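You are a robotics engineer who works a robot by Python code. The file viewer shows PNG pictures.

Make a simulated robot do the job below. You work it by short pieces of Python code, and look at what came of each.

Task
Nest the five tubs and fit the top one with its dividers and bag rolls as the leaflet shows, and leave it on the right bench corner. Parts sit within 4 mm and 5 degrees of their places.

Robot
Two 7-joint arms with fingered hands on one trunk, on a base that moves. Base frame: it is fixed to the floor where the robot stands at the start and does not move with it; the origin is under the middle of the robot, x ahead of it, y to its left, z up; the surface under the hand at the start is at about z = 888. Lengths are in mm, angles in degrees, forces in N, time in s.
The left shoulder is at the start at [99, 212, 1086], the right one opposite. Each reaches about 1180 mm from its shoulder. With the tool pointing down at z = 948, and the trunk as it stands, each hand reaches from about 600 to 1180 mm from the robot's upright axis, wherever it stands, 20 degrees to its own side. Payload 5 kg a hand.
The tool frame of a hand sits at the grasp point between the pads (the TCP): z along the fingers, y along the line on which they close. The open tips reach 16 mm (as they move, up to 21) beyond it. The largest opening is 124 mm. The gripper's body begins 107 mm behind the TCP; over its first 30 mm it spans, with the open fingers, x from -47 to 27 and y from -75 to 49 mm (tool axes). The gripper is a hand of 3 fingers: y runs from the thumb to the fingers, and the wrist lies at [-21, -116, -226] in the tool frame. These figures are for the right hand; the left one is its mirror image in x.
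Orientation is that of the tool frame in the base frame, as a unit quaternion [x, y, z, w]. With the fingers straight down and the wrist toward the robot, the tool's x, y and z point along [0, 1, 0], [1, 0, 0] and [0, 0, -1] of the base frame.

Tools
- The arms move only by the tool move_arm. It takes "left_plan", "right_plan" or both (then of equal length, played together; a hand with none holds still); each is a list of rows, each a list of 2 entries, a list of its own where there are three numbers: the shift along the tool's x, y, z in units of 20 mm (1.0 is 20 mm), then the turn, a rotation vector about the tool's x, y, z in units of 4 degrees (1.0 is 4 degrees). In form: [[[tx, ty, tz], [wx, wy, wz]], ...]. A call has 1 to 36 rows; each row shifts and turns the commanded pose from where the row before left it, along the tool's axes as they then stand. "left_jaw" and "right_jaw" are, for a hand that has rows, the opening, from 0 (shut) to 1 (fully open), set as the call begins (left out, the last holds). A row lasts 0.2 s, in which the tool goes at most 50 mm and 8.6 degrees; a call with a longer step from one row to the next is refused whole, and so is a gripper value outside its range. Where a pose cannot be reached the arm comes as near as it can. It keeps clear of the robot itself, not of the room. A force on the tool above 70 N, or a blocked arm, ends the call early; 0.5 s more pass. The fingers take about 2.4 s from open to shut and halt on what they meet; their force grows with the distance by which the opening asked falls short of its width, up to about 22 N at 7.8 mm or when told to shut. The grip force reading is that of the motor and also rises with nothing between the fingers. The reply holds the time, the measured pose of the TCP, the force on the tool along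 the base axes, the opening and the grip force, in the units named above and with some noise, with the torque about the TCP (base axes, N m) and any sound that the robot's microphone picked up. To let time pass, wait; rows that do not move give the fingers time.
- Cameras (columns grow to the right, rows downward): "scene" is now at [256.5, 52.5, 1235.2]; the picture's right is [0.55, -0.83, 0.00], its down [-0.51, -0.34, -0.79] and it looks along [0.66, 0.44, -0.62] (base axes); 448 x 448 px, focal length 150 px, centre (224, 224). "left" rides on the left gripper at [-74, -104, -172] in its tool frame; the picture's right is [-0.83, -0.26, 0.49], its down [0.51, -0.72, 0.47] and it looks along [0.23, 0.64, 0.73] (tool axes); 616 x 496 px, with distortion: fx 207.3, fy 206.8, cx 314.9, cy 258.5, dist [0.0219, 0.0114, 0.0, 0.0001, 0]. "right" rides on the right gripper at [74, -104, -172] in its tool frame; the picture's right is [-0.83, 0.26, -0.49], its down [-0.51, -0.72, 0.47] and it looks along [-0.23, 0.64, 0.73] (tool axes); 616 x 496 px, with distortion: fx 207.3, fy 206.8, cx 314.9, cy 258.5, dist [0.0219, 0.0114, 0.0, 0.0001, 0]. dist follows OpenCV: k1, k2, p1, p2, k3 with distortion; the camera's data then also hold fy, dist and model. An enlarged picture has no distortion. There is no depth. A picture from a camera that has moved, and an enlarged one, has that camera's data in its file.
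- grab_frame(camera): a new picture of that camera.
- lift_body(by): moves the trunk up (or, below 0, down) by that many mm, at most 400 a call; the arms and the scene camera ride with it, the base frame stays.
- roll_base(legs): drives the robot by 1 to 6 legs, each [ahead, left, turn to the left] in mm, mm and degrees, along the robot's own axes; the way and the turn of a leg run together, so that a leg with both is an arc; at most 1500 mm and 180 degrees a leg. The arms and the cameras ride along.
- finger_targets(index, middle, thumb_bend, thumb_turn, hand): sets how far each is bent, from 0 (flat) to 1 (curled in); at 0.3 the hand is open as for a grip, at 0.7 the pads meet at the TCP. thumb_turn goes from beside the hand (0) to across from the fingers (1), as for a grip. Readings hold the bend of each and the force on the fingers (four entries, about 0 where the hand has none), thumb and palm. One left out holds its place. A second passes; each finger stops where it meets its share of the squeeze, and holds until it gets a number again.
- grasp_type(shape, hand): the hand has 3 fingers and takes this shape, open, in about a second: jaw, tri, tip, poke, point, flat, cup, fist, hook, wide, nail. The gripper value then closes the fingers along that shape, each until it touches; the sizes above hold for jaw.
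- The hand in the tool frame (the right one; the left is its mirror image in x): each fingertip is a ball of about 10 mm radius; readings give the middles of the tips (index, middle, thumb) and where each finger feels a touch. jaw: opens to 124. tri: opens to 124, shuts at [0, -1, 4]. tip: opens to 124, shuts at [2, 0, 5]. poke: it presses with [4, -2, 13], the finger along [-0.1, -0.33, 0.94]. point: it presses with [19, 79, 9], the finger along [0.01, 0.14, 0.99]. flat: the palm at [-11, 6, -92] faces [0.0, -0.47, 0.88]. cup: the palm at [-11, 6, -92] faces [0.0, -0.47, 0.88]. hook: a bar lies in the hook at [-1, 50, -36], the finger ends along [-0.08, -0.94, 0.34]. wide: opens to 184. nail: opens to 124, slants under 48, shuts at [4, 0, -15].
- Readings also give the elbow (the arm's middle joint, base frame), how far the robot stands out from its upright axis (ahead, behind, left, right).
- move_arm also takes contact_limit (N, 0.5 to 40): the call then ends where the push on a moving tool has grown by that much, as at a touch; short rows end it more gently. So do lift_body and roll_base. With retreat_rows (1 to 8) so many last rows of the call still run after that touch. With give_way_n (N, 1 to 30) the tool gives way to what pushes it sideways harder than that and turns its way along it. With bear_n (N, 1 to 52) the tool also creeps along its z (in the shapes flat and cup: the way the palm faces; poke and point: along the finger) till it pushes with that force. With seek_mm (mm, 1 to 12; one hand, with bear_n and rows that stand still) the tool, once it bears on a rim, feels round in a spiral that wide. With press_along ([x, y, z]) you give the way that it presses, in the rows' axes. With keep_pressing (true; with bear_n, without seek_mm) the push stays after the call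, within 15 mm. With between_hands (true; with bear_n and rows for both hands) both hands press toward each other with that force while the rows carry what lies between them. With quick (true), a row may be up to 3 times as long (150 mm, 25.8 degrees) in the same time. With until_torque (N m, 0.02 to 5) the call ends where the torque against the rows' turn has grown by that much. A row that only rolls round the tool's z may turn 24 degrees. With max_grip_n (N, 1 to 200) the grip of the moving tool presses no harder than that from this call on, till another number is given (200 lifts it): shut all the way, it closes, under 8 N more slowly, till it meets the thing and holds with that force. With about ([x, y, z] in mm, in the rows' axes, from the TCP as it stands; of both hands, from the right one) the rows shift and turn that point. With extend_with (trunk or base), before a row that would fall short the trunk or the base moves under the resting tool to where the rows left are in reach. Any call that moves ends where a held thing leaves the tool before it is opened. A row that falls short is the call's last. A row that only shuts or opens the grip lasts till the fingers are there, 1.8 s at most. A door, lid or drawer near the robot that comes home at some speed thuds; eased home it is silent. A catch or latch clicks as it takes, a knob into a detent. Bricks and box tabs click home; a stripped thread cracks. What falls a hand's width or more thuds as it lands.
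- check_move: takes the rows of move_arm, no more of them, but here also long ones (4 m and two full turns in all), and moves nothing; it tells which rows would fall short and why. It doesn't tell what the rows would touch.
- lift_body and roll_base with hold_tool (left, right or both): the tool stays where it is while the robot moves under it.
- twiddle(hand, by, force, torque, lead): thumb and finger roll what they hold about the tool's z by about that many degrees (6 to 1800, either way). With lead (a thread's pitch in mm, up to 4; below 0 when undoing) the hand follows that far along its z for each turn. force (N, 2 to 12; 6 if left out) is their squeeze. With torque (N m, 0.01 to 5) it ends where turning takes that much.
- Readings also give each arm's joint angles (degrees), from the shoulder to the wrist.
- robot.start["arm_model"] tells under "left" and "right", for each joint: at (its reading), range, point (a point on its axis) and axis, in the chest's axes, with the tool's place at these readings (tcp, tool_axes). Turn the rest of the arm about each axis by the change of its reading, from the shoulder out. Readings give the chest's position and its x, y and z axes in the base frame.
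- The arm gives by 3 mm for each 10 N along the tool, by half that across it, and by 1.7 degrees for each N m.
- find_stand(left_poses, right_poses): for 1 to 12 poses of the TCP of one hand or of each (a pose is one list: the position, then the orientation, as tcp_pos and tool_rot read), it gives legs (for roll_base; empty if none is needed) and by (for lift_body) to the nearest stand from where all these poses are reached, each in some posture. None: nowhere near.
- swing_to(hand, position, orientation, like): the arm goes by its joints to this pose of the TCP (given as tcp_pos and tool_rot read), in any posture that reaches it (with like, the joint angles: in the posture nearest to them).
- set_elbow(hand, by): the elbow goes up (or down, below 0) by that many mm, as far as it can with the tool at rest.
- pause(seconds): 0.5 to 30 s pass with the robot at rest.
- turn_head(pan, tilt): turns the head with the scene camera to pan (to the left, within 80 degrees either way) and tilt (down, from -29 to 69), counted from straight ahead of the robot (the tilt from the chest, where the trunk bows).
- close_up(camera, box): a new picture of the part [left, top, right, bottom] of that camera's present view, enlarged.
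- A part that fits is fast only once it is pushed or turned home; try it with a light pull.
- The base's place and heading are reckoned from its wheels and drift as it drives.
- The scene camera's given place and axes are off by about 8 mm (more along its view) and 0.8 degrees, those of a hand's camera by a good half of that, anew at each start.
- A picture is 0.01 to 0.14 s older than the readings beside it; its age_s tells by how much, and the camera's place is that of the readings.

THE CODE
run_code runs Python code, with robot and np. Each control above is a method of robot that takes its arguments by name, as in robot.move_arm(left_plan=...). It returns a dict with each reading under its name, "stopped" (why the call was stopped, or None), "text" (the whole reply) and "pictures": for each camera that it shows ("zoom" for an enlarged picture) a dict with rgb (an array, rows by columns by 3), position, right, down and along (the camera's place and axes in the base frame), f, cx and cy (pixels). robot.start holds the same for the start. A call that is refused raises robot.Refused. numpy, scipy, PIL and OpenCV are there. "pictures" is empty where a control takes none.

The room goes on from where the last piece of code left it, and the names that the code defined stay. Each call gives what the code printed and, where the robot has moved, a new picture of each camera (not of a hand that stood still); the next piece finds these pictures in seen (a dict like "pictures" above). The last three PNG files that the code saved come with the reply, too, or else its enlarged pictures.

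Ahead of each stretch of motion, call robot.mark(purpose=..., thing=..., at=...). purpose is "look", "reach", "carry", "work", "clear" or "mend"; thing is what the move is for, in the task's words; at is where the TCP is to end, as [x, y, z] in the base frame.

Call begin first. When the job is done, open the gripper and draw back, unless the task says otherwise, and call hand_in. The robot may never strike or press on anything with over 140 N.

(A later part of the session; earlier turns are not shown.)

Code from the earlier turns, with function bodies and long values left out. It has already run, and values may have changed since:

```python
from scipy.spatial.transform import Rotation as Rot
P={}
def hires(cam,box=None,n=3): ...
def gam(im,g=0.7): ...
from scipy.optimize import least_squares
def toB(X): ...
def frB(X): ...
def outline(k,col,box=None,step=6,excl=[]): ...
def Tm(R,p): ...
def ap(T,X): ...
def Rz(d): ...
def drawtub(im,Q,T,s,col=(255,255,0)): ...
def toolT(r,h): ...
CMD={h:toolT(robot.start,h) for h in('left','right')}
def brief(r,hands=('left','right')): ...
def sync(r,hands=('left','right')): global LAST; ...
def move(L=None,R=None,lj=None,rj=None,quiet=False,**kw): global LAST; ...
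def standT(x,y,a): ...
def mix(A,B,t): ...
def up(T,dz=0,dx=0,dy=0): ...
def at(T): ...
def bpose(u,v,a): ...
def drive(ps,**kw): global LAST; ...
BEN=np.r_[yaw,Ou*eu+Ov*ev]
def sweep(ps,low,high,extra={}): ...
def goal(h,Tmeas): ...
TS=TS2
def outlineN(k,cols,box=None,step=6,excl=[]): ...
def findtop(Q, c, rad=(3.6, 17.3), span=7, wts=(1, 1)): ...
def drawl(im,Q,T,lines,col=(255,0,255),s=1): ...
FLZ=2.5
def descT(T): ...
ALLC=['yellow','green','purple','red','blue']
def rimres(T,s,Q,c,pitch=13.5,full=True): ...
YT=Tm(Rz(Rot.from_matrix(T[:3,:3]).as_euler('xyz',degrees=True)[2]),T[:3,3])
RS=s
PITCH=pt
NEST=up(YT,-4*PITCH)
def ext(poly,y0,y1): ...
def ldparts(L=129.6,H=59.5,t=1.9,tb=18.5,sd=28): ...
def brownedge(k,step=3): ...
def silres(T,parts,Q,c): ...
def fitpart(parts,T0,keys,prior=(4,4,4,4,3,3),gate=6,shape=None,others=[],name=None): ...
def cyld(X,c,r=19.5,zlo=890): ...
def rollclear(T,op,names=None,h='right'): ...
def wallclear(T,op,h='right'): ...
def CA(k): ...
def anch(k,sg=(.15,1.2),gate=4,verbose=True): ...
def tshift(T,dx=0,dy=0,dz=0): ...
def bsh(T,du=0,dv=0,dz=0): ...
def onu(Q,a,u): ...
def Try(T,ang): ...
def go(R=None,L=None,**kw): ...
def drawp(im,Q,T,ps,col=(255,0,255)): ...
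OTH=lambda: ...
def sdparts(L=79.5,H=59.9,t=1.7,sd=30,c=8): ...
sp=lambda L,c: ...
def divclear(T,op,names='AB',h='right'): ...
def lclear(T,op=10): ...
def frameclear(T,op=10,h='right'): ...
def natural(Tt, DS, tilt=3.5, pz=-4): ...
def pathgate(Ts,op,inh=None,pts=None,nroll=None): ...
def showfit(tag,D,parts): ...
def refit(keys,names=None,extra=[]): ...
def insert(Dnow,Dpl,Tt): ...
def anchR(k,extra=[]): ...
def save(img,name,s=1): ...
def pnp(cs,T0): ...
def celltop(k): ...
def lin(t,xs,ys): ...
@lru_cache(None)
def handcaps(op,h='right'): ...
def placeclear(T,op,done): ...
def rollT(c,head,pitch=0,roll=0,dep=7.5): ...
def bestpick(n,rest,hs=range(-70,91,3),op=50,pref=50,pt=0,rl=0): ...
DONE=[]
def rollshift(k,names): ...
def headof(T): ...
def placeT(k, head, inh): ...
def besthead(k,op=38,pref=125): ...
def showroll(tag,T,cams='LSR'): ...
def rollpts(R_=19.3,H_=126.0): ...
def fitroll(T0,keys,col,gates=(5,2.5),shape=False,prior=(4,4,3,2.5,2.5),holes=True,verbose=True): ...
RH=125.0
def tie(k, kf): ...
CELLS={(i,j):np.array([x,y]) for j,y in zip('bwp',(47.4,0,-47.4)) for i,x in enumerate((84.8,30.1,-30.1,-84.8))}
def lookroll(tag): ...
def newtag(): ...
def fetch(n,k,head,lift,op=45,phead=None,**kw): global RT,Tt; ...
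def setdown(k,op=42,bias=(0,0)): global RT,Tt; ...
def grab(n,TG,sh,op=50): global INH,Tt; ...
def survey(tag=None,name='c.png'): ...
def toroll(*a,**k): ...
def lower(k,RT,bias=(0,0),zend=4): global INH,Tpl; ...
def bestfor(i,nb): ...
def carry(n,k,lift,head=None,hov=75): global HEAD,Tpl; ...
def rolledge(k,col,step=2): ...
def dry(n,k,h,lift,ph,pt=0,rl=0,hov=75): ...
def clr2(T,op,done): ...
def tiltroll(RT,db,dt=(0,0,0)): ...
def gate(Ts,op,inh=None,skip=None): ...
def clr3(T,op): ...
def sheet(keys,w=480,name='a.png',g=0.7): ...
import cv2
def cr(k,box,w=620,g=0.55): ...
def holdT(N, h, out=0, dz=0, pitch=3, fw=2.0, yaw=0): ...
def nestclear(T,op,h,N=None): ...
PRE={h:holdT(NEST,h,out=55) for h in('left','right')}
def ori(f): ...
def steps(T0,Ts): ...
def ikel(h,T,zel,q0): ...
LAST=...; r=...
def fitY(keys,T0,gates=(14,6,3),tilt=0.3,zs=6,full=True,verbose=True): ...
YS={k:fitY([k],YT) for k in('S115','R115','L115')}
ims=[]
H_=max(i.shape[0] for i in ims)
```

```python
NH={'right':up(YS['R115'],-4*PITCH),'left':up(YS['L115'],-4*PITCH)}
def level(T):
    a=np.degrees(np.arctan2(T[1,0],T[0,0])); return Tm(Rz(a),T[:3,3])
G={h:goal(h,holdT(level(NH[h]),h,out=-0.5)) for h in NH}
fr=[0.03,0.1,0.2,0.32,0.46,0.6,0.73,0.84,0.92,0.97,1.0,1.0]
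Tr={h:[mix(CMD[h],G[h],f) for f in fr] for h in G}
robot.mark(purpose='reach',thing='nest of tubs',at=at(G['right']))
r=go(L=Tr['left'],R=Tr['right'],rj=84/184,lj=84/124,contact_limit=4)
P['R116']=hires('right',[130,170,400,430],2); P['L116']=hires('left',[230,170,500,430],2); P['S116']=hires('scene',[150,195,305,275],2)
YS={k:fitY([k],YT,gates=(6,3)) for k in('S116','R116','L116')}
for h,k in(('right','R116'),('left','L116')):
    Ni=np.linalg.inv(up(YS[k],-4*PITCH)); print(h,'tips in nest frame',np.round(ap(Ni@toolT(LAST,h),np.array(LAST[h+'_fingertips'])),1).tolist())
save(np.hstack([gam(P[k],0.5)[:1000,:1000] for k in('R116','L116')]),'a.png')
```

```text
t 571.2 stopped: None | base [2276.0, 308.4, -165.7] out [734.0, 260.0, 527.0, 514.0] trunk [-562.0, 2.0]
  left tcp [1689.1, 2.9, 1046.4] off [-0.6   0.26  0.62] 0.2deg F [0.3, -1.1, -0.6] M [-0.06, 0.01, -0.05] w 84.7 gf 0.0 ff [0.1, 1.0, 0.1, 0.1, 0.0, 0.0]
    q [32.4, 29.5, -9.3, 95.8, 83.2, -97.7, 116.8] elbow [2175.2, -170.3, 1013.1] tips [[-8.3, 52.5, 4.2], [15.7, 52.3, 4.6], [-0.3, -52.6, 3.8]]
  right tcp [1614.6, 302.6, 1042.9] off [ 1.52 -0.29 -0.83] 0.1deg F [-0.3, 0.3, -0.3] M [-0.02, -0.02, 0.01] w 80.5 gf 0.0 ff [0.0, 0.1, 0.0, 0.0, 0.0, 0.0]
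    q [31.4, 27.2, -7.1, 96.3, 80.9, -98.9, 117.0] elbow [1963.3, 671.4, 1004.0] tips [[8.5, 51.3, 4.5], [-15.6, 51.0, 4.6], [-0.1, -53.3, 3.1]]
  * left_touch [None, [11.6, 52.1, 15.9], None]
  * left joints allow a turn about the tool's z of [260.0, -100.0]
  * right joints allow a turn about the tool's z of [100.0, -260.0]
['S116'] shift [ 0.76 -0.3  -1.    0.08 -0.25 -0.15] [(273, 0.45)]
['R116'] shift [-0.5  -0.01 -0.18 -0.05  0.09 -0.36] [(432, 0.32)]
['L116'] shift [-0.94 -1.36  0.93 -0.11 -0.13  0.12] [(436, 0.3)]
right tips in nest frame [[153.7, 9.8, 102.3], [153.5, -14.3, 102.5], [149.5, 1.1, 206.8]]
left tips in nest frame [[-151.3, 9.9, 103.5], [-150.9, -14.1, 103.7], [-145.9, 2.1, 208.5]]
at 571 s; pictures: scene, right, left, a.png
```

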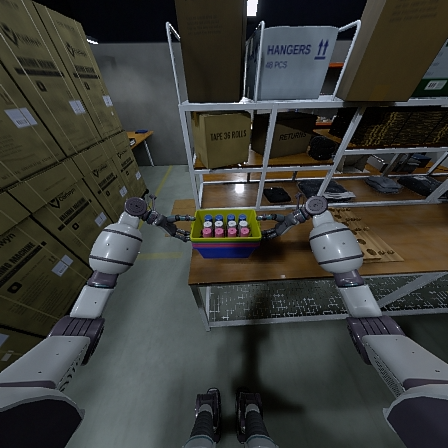

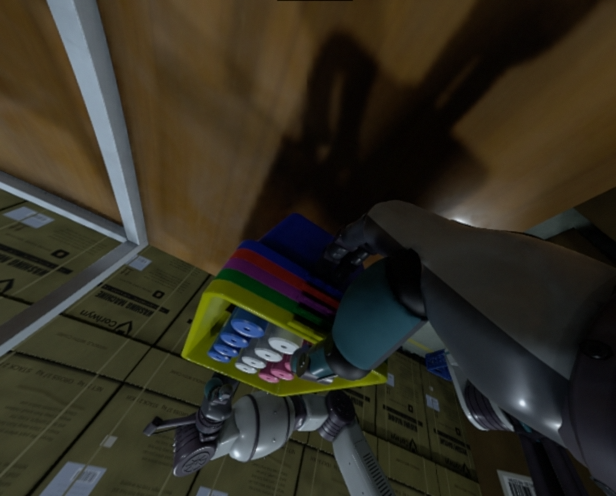

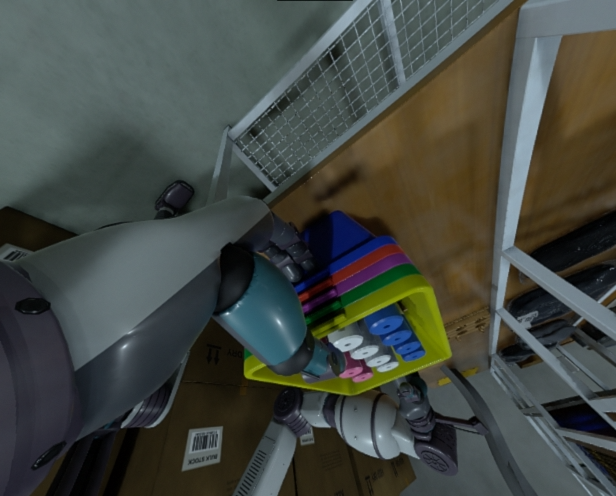

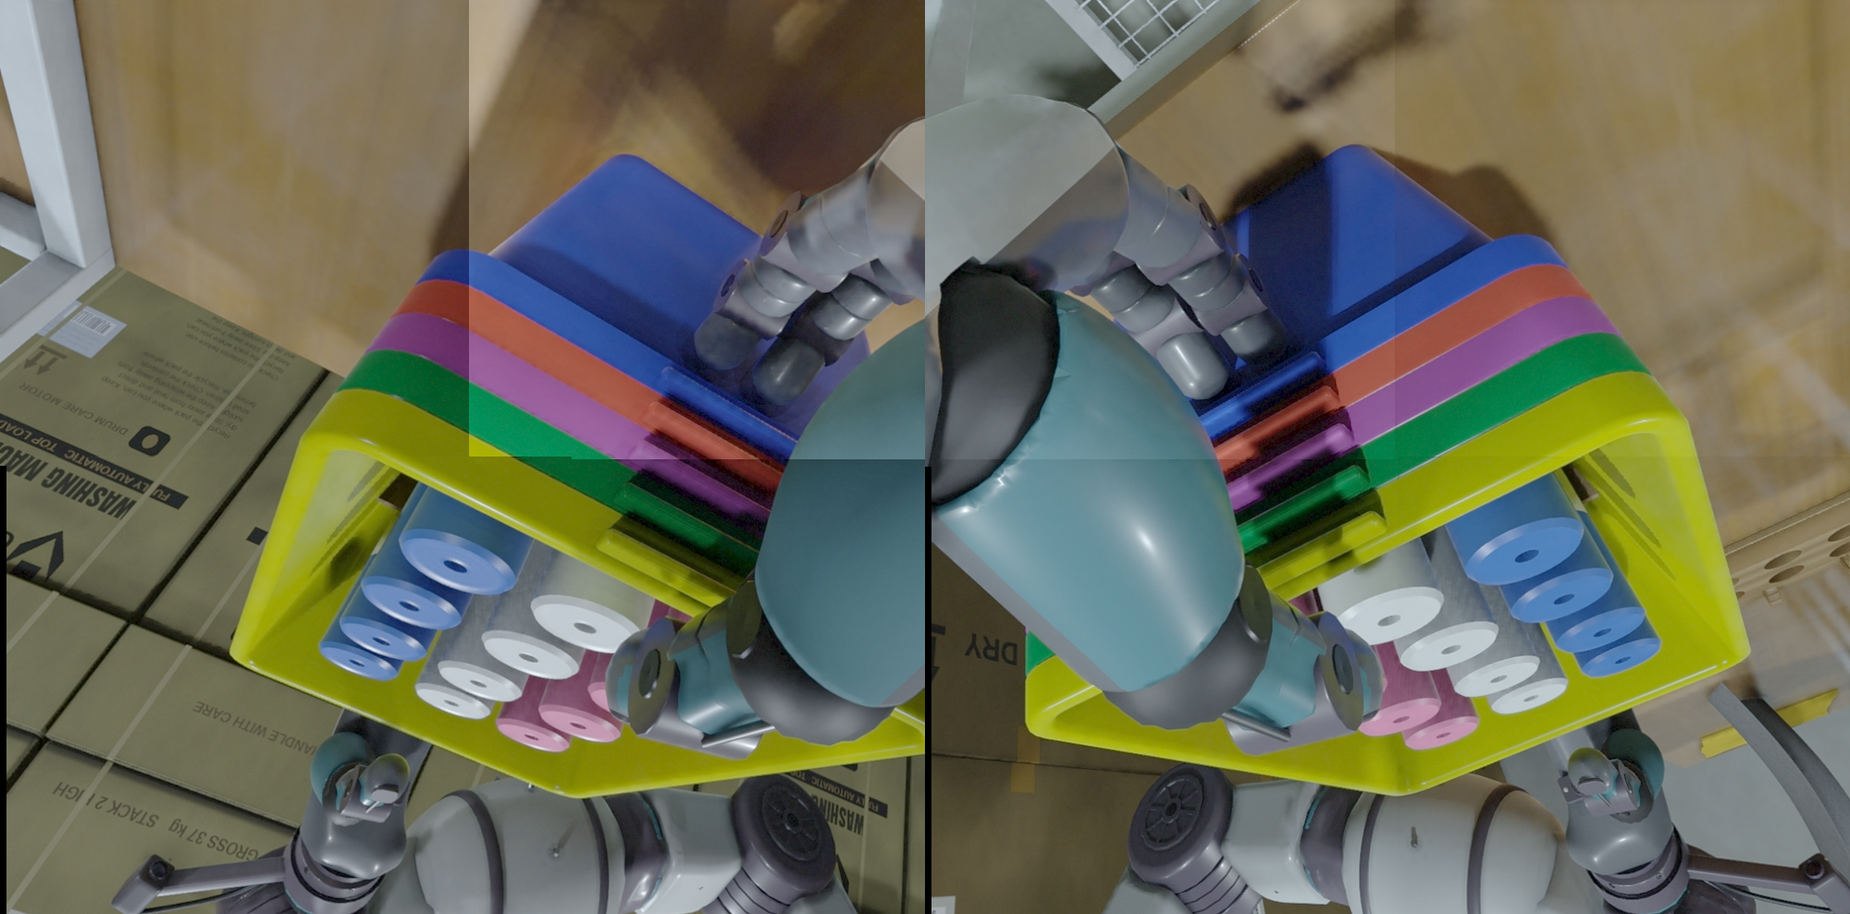

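```python
T1=CMD['right']@Tm(np.eye(3),[0,0,2.3]); T1=up(T1,0.5); TL1=up(CMD['left'],-0.8)
robot.mark(purpose='reach',thing='nest of tubs',at=at(T1))
r=move(L=[TL1]*5,R=[T1]*5,lj=0,rj=0,max_grip_n=14)
print(r['left_mean force'],r['right_mean force'])
```

```text
t 572.7 stopped: None | base [2275.9, 308.4, -165.7] out [735.0, 260.0, 528.0, 514.0] trunk [-562.0, 2.0]
  left tcp [1689.8, 0.2, 1045.0] off [ 0.1  -2.44  0.02] 0.6deg F [1.5, -5.2, -2.6] M [-0.24, 0.0, -0.07] w 66.4 gf 0.0 ff [0.3, 5.5, 0.0, 0.1, 1.4, 0.0]
    q [32.4, 29.6, -9.3, 95.7, 83.0, -97.7, 116.6] elbow [2173.4, -168.5, 1013.1] tips [[-8.0, 43.7, 5.0], [16.0, 43.7, 5.0], [0.7, -42.2, 4.4]]
  right tcp [1614.1, 304.9, 1043.1] off [ 0.48  4.24 -1.01] 0.3deg F [-0.7, 4.8, -2.7] M [0.22, 0.1, 0.05] w 66.1 gf 0.0 ff [0.0, 5.1, 0.1, 0.0, 0.2, 0.0]
    q [31.6, 27.3, -7.2, 96.3, 80.7, -99.0, 117.0] elbow [1965.5, 675.1, 1002.6] tips [[8.3, 42.0, 4.9], [-16.1, 41.9, 5.9], [-0.4, -45.6, 2.9]]
  * left_mean force [0.93, -2.99, -2.01]
  * left_touch [[-7.9, 34.2, 4.2], [12.5, 42.5, 14.8], [-0.3, -32.3, 5.6]]
  * right_mean force [-0.45, 2.81, -1.48]
  * right_touch [None, [-16.8, 41.1, 16.4], None]
  * left joints allow a turn about the tool's z of [260.0, -100.0]
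  * right joints allow a turn about the tool's z of [100.0, -260.0]
[0.93, -2.99, -2.01] [-0.45, 2.81, -1.48]
at 573 s; pictures: scene, right, left
```

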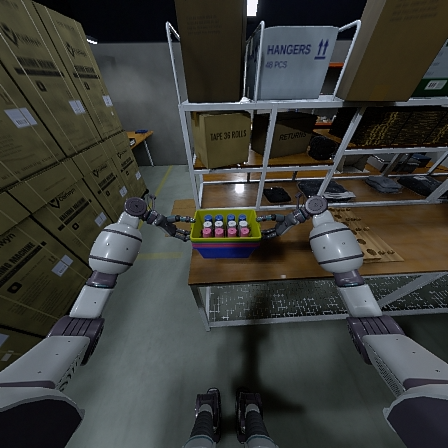

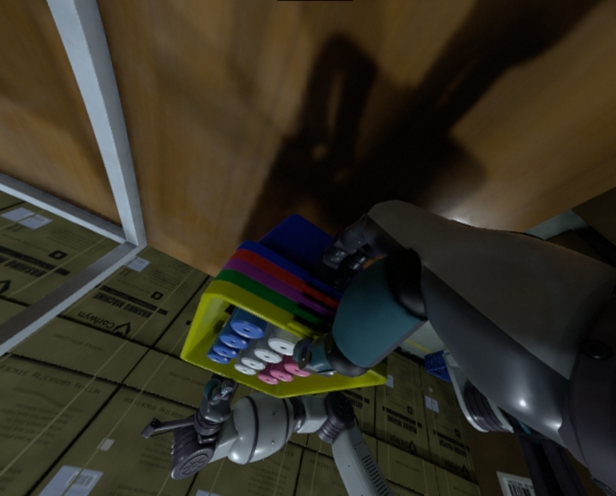

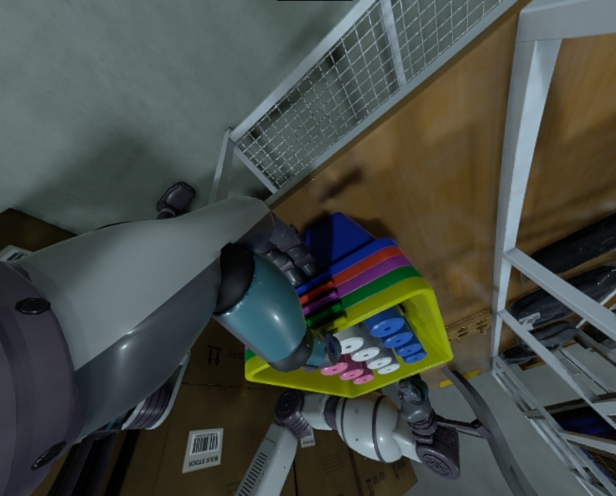

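```python
r=robot.pause(seconds=0.6); LAST=r; brief(r)
P['R117']=hires('right',[240,220,380,360],2); P['L117']=hires('left',[250,220,390,360],2)
save(np.hstack([gam(P[k],0.4)[:900,:900] for k in('R117','L117')]),'a.png')
```

```text
t 575.3 stopped: None | base [2275.9, 308.4, -165.7] out [735.0, 260.0, 527.0, 514.0] trunk [-562.0, 2.0]
  left tcp [1689.8, 0.4, 1045.0] off [ 0.1  -2.24  0.02] 0.6deg F [0.7, -4.1, -1.3] M [-0.23, -0.04, -0.01] w 63.4 gf 13.6 ff [8.1, 7.4, 0.0, 0.0, 12.1, 0.1]
    q [32.4, 29.6, -9.4, 95.7, 83.0, -97.7, 116.7] elbow [2173.4, -168.5, 1013.1] tips [[-7.6, 42.6, 4.7], [16.7, 42.7, 4.5], [-0.7, -40.0, 3.4]]
  right tcp [1614.2, 304.9, 1043.4] off [ 0.58  4.24 -0.71] 0.3deg F [-0.7, 3.3, -0.5] M [0.18, 0.09, 0.06] w 62.1 gf 13.9 ff [7.9, 7.3, 0.1, 0.0, 12.8, 0.1]
    q [31.6, 27.3, -7.2, 96.4, 80.7, -99.0, 117.0] elbow [1966.6, 673.5, 1001.4] tips [[8.7, 40.3, 4.5], [-15.4, 41.1, 4.4], [0.1, -41.9, 4.3]]
  * left_mean force [0.55, -3.77, -1.22]
  * left_touch [[-8.3, 34.6, 5.2], [13.3, 39.0, 12.4], [-0.6, -31.7, 4.0]]
  * right_mean force [-1.15, 4.1, -0.8]
  * right_touch [[8.5, 32.7, 5.6], [-16.2, 36.8, 11.3], [-0.2, -33.8, 4.3]]
at 575 s; pictures: scene, right, left, a.png
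```

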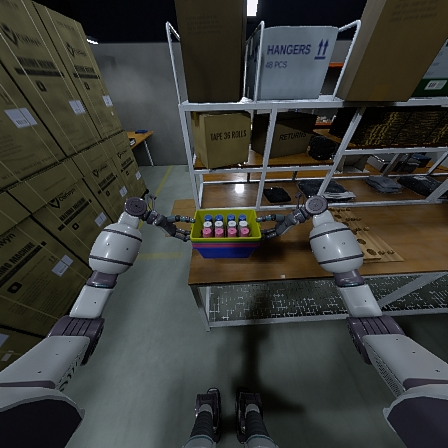

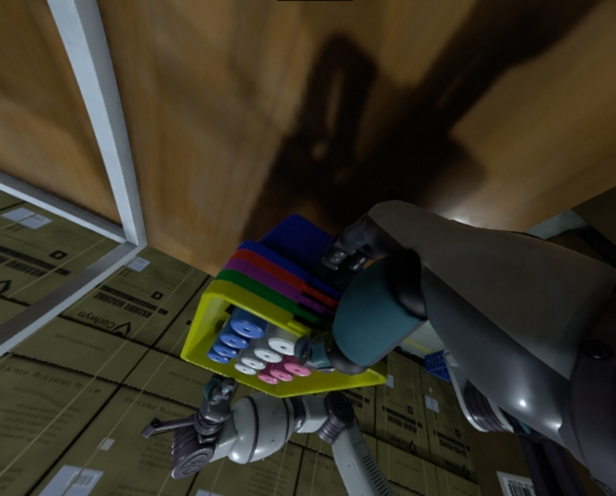

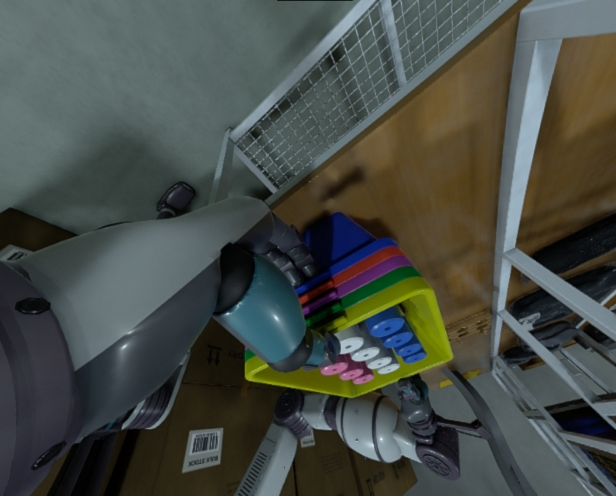

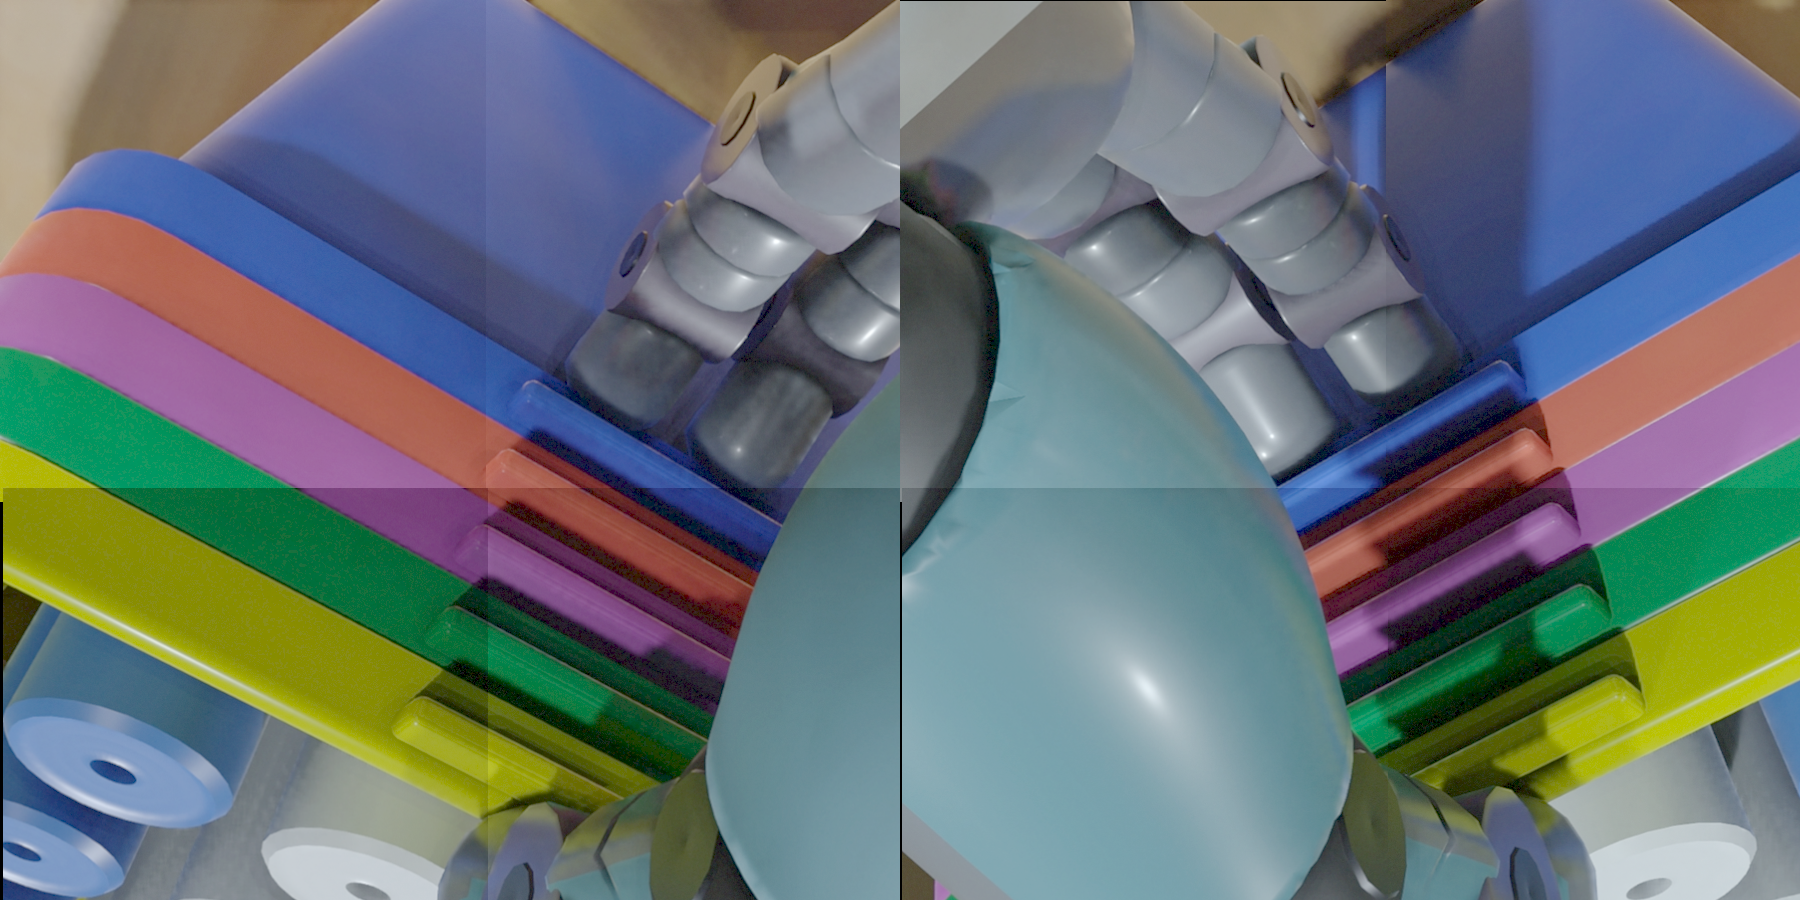

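```python
sync(LAST,('left','right'))
HOLD0={h:toolT(LAST,h) for h in CMD}; Y0=YS['S116'].copy()
zs=[0.5,1.5,3,5,7,9,10.5,11,11,11]
robot.mark(purpose='carry',thing='nest of tubs',at=at(up(CMD['right'],45)))
r=move(L=[up(CMD['left'],z) for z in zs],R=[up(CMD['right'],z) for z in zs],bear_n=8,between_hands=True,about=[0,0,155])
for h in CMD: print(h,np.round((np.linalg.inv(NEST)@toolT(r,h))[:3,3]-(np.linalg.inv(NEST)@HOLD0[h])[:3,3],1))
def lookheld(t,T0,box=[150,185,305,280]):
    P['S'+t]=hires('scene',box,2); return fitY(['S'+t],T0,gates=(10,5,3),tilt=2,zs=20)
YH=lookheld('118',up(Y0,8)); print(np.round((np.linalg.inv(Y0)@YH)[:3,3],1))
```

```text
t 577.7 stopped: None | base [2276.0, 308.4, -165.7] out [736.0, 260.0, 530.0, 514.0] trunk [-562.0, 2.0]
  left tcp [1689.6, -0.4, 1052.4] off [-0.2 -0.8 -3.6] 0.3deg F [2.8, -7.9, -11.4] M [-0.47, -0.14, -0.08] w 63.7 gf 14.2 ff [12.6, 13.1, 0.1, 0.1, 9.1, 0.0]
    q [33.0, 29.8, -9.4, 96.4, 83.1, -98.2, 117.6] elbow [2175.5, -173.9, 1016.7] tips [[-7.7, 44.8, 5.2], [14.4, 45.3, 5.3], [-0.2, -37.1, 2.9]]
  right tcp [1611.8, 302.4, 1050.8] off [-2.4 -2.5 -3.6] 0.5deg F [-1.5, 9.0, -10.9] M [0.36, 0.19, 0.03] w 62.1 gf 14.1 ff [12.5, 12.7, 0.1, 0.0, 9.5, 0.1]
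    q [32.2, 27.5, -7.3, 96.9, 80.7, -99.6, 118.0] elbow [1958.3, 674.0, 1006.9] tips [[7.8, 43.0, 6.0], [-16.5, 43.1, 5.7], [0.3, -38.8, 3.8]]
  * left_mean force [1.95, -7.59, -12.22]
  * left_touch [[-8.6, 38.4, 4.8], [14.1, 42.5, 10.8], [-0.3, -28.9, 4.6]]
  * right_mean force [-2.15, 7.58, -10.91]
  * right_touch [[8.1, 35.8, 6.1], [-15.7, 39.6, 9.5], [1.2, -31.3, 4.5]]
  * left joints allow a turn about the tool's z of [260.0, -90.0]
  * right joints allow a turn about the tool's z of [90.0, -260.0]
left [-0.7  0.4  7.4]
right [-1.8  2.9  7.4]
['S118'] shift [-0.14  1.4  -3.96 -0.02 -0.13 -0.05] [(281, 0.43)]
[0.1 1.4 4. ]
at 578 s; pictures: scene, right, left, 2347_zoom.png, 2348_zoom.png, 2349_zoom.png
```

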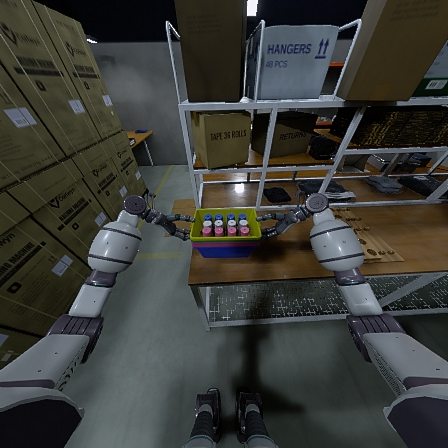

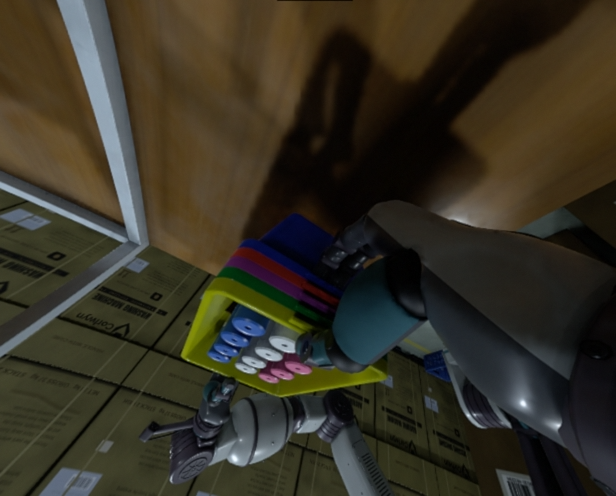

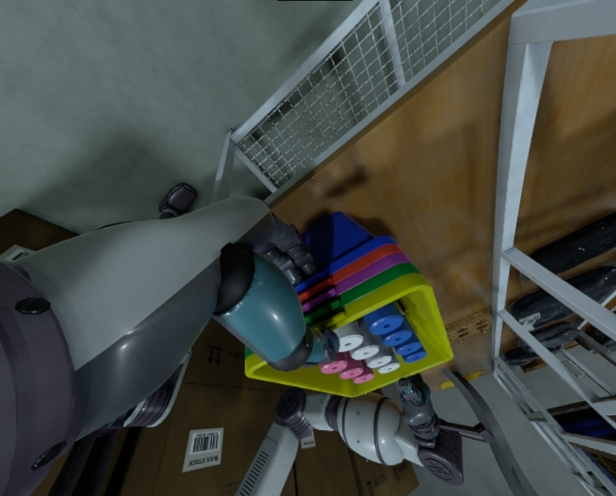

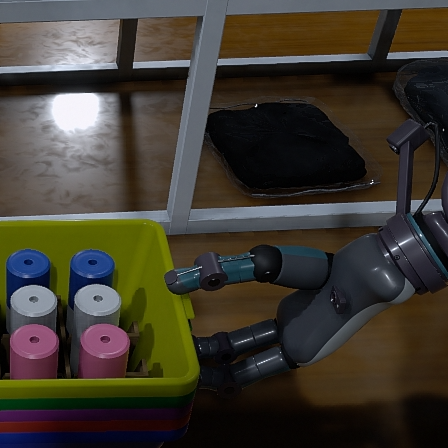

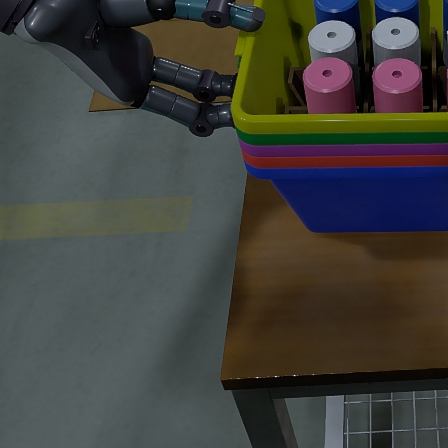

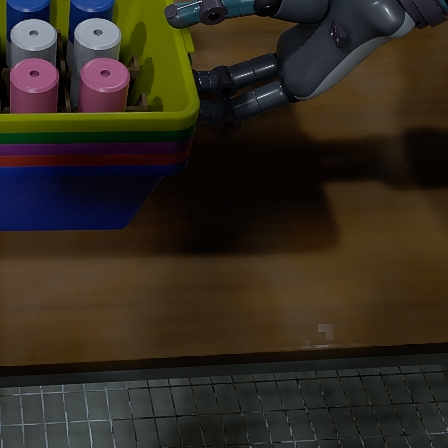

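```python
zs=[1,4,9,15,21,27,32,35,36,36,36]
r=move(L=[up(CMD['left'],z) for z in zs],R=[up(CMD['right'],z) for z in zs],bear_n=8,between_hands=True,about=[0,0,155])
YH=lookheld('119',up(YH,36)); print(np.round((np.linalg.inv(Y0)@YH)[:3,3],1),np.round(np.degrees(Rot.from_matrix((np.linalg.inv(Y0)@YH)[:3,:3]).as_rotvec()),2))
def rollsS(k,Y,name='a.png'):
    Q=CA(k); im=gam(P[k],0.6).copy(); out={}
    for c in DONE:
        c0=ap(Y,[*CELLS[c],RH+FLZ]); b,sb,_=findtop(Q,c0,wts=(1,.7),span=8); out[c]=np.round(ap(np.linalg.inv(Y),b)[:2]-CELLS[c],1)
        drawl(im,Q,Y@Tm(np.eye(3),[*CELLS[c],RH+FLZ]),[np.array([[r_*np.cos(t_),r_*np.sin(t_),0] for t_ in np.linspace(0,6.3,30)]) for r_ in(3.6,17.6)])
    for col in 'bwp': print(col,[out[(i,col)].tolist() for i in range(4)])
    if name: save(im,name)
    return out
o=rollsS('S119',YH)
P['S119w']=hires('scene',[0,100,260,448],2); save(gam(P['S119w'],0.6),'b.png')
```

```text
t 582.5 stopped: None | base [2275.9, 308.4, -165.7] out [736.0, 260.0, 534.0, 516.0] trunk [-562.0, 2.0]
  left tcp [1688.5, 0.3, 1086.2] off [-1.1  0.7 -2.2] 0.2deg F [1.0, -8.3, -11.7] M [-0.42, -0.14, -0.05] w 63.7 gf 14.0 ff [12.2, 12.8, 0.1, 0.0, 8.3, 0.1]
    q [35.0, 30.3, -9.1, 97.9, 84.6, -99.9, 120.8] elbow [2158.6, -178.9, 1026.1] tips [[-7.7, 44.8, 5.2], [15.9, 46.3, 4.5], [-0.2, -37.1, 2.9]]
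  right tcp [1612.7, 302.2, 1084.4] off [ 0.9 -0.2 -2.4] 0.2deg F [-2.9, 8.0, -11.6] M [0.41, 0.12, 0.1] w 62.1 gf 13.7 ff [12.7, 13.1, 0.0, 0.0, 9.2, 0.1]
    q [34.3, 28.0, -7.0, 98.6, 82.3, -101.4, 121.4] elbow [1946.9, 673.5, 1015.8] tips [[7.8, 43.0, 6.0], [-16.4, 43.6, 4.3], [0.3, -38.8, 3.8]]
  * left_mean force [1.99, -7.81, -11.56]
  * left_touch [[-7.8, 37.8, 4.9], [14.0, 40.9, 11.4], [-0.5, -29.0, 3.6]]
  * right_mean force [-1.9, 7.68, -11.73]
  * right_touch [[8.4, 37.0, 5.7], [-16.3, 38.1, 10.5], [0.3, -31.3, 4.6]]
  * left joints allow a turn about the tool's z of [270.0, -90.0]
  * right joints allow a turn about the tool's z of [90.0, -270.0]
['S119'] shift [-0.55 -1.55  0.96  0.22  0.52  0.46] [(284, 0.42)]
[-1.   0.2 41. ] [0.2  0.38 0.41]
b [[0.1, 0.4], [-1.6, 1.7], [-1.2, -0.7], [1.0, -0.2]]
w [[-0.2, 0.9], [0.8, 0.6], [-1.3, 1.6], [1.0, -1.7]]
p [[0.8, -0.0], [-1.0, 0.2], [0.8, -0.8], [0.9, 1.0]]
at 585 s; pictures: scene, right, left, a.png, b.png
```

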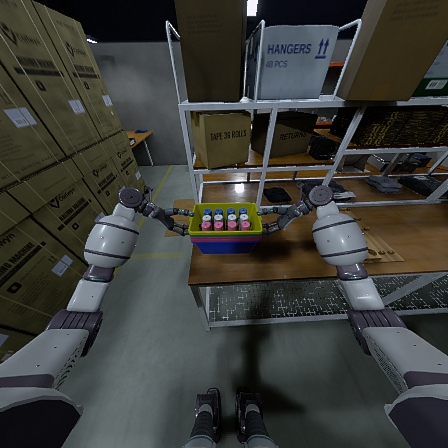

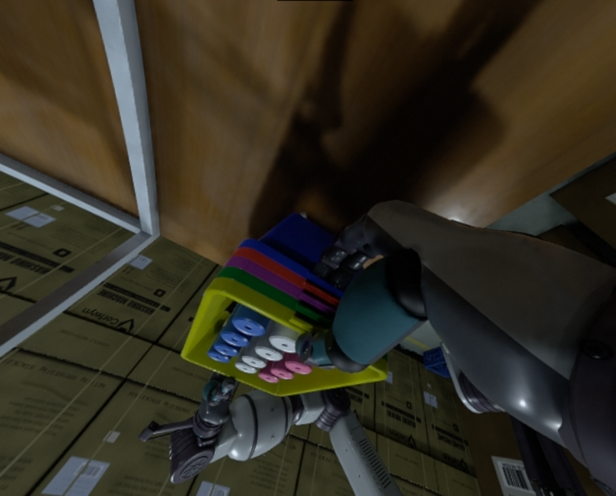

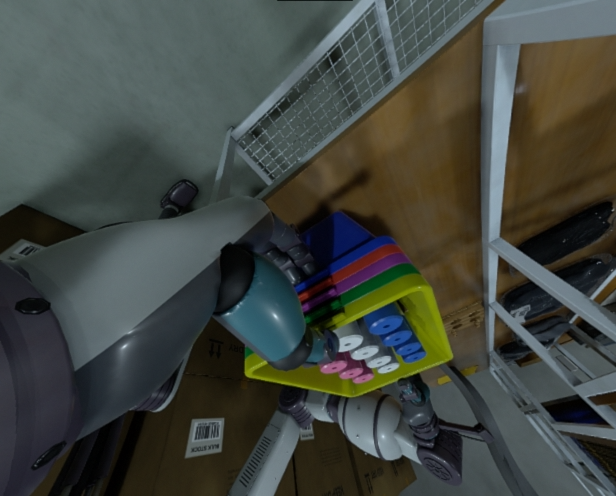

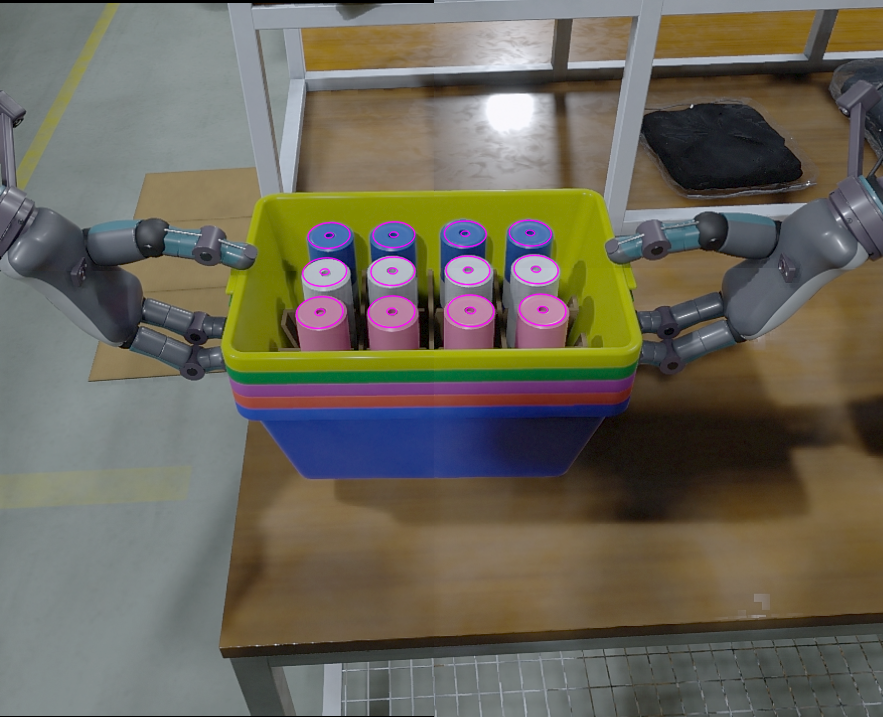

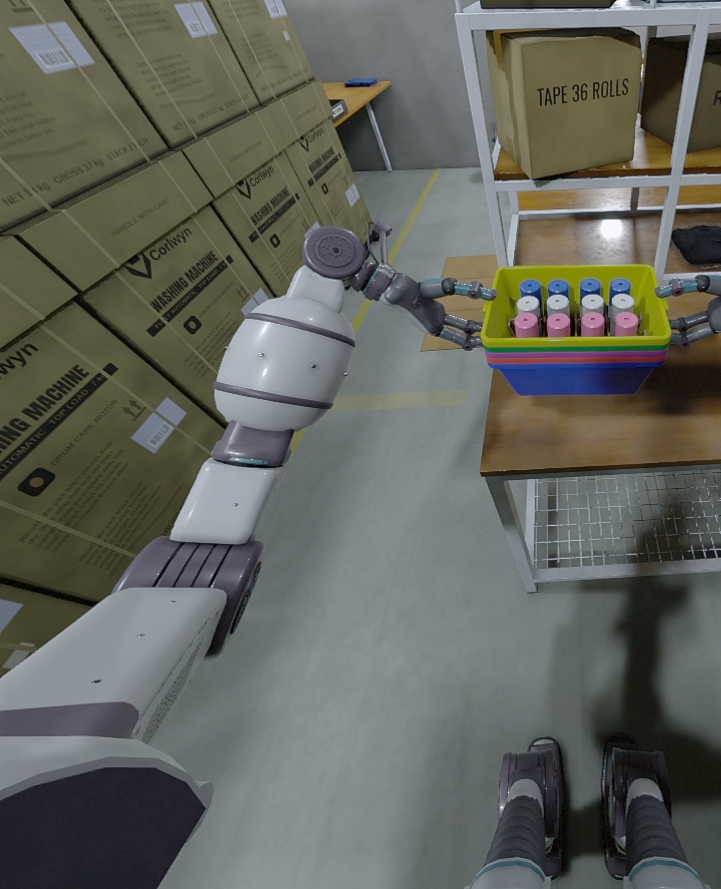

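```python
B=standT(*LAST['robot x, y, heading']); YB=np.linalg.inv(B)@YH; print('tub in robot frame',np.round(YB[:3,3],1))
rb=toB([*LAST['robot x, y, heading'][:2],0]); print(rb,(LAST['robot x, y, heading'][2]-BEN[0])%360)
low=np.array([[x,y] for x in(-260,0,200) for y in(-290,0,290)],float)
high=np.array([[745,-160],[745,160],[736,-400],[736,400],[620,-460],[620,460],[400,-500],[400,510],[230,-516],[230,534],[120,-500],[120,520],[-100,-330],[-100,330]],float)
route=[(1869,155,177.5),(1835,-608,180),(750,-608,180),(-330,-608,180),(-640,-330,105),(-640,90,25),(-450,205,0)]
sweep(route,low,high)
robot.mark(purpose='carry',thing='nest of tubs',at=frB([1195,-453,1085]).round().tolist())
t0=LAST['clock']; r=drive([bpose(*route[1])],contact_limit=15); print('took',r['clock']-t0)
B=standT(*LAST['robot x, y, heading']); YH=lookheld('120',B@YB); o=rollsS('S120',YH)
P['S120w']=hires('scene',None,3); save(gam(P['S120w'],0.6),'b.png')
```

```text
tub in robot frame [642.8  -2.5 984. ]
[1871.73  156.33    0.  ] 177.8721671444379
(1869, 155, 177.5) -> (1835, -608, 180) {'bench': 226, 'shelf': 168, 'wm': 87, 'b1': 272, 'b2': 91}
(1835, -608, 180) -> (750, -608, 180) {'shelf': 82, 'wm': 88}
(750, -608, 180) -> (-330, -608, 180) {'shelf': 82, 'wm': 88}
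(-330, -608, 180) -> (-640, -330, 105) {'wm': 96}
(-640, -330, 105) -> (-640, 90, 25) {}
(-640, 90, 25) -> (-450, 205, 0) {'bench': 249, 'shelf': 209}
[[ 23. 765.   2.]]
t 608.0 stopped: None | base [2444.3, -427.9, -164.0] out [736.0, 260.0, 534.0, 516.0] trunk [-562.0, 2.0]
  left tcp [1869.8, -755.8, 1087.0] off [ 3.5  -2.51  0.8 ] 0.1deg F [2.5, -8.2, -12.1] M [-0.44, -0.12, -0.07] w 63.6 gf 14.1 ff [12.2, 13.6, 0.0, 0.0, 8.4, 0.0]
    q [35.1, 30.3, -9.1, 97.9, 84.6, -99.9, 120.8] elbow [2347.7, -923.2, 1023.5] tips [[-7.7, 44.8, 5.2], [15.7, 45.4, 5.9], [-0.2, -37.1, 2.9]]
  right tcp [1783.1, -456.8, 1085.2] off [ 1.52 -3.03  0.8 ] 0.1deg F [-2.4, 8.6, -11.7] M [0.42, 0.18, 0.09] w 62.9 gf 14.4 ff [11.9, 13.8, 0.1, 0.0, 8.9, 0.0]
    q [34.4, 28.1, -7.1, 98.6, 82.2, -101.4, 121.5] elbow [2104.3, -74.8, 1015.0] tips [[7.7, 44.4, 4.7], [-16.4, 43.6, 4.3], [0.5, -39.6, 2.9]]
  * left_touch [[-7.6, 38.2, 6.5], [12.7, 41.6, 10.3], [-0.1, -28.5, 4.1]]
  * right_touch [[8.8, 37.6, 5.9], [-16.1, 39.2, 10.6], [0.2, -29.9, 4.1]]
took 25.5
['S120'] shift [-2.85 -2.12 -0.07 -0.46 -0.29 -0.25] [(283, 0.45)]
b [[-0.7, 0.4], [-2.2, 1.7], [-1.8, -0.3], [0.4, -0.1]]
w [[-0.6, 1.0], [0.8, 0.6], [-1.4, 1.6], [0.9, -1.3]]
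p [[0.9, 0.2], [-0.7, 0.6], [1.1, -0.5], [1.0, 1.4]]
at 610 s; pictures: scene, right, left, a.png, b.png
```

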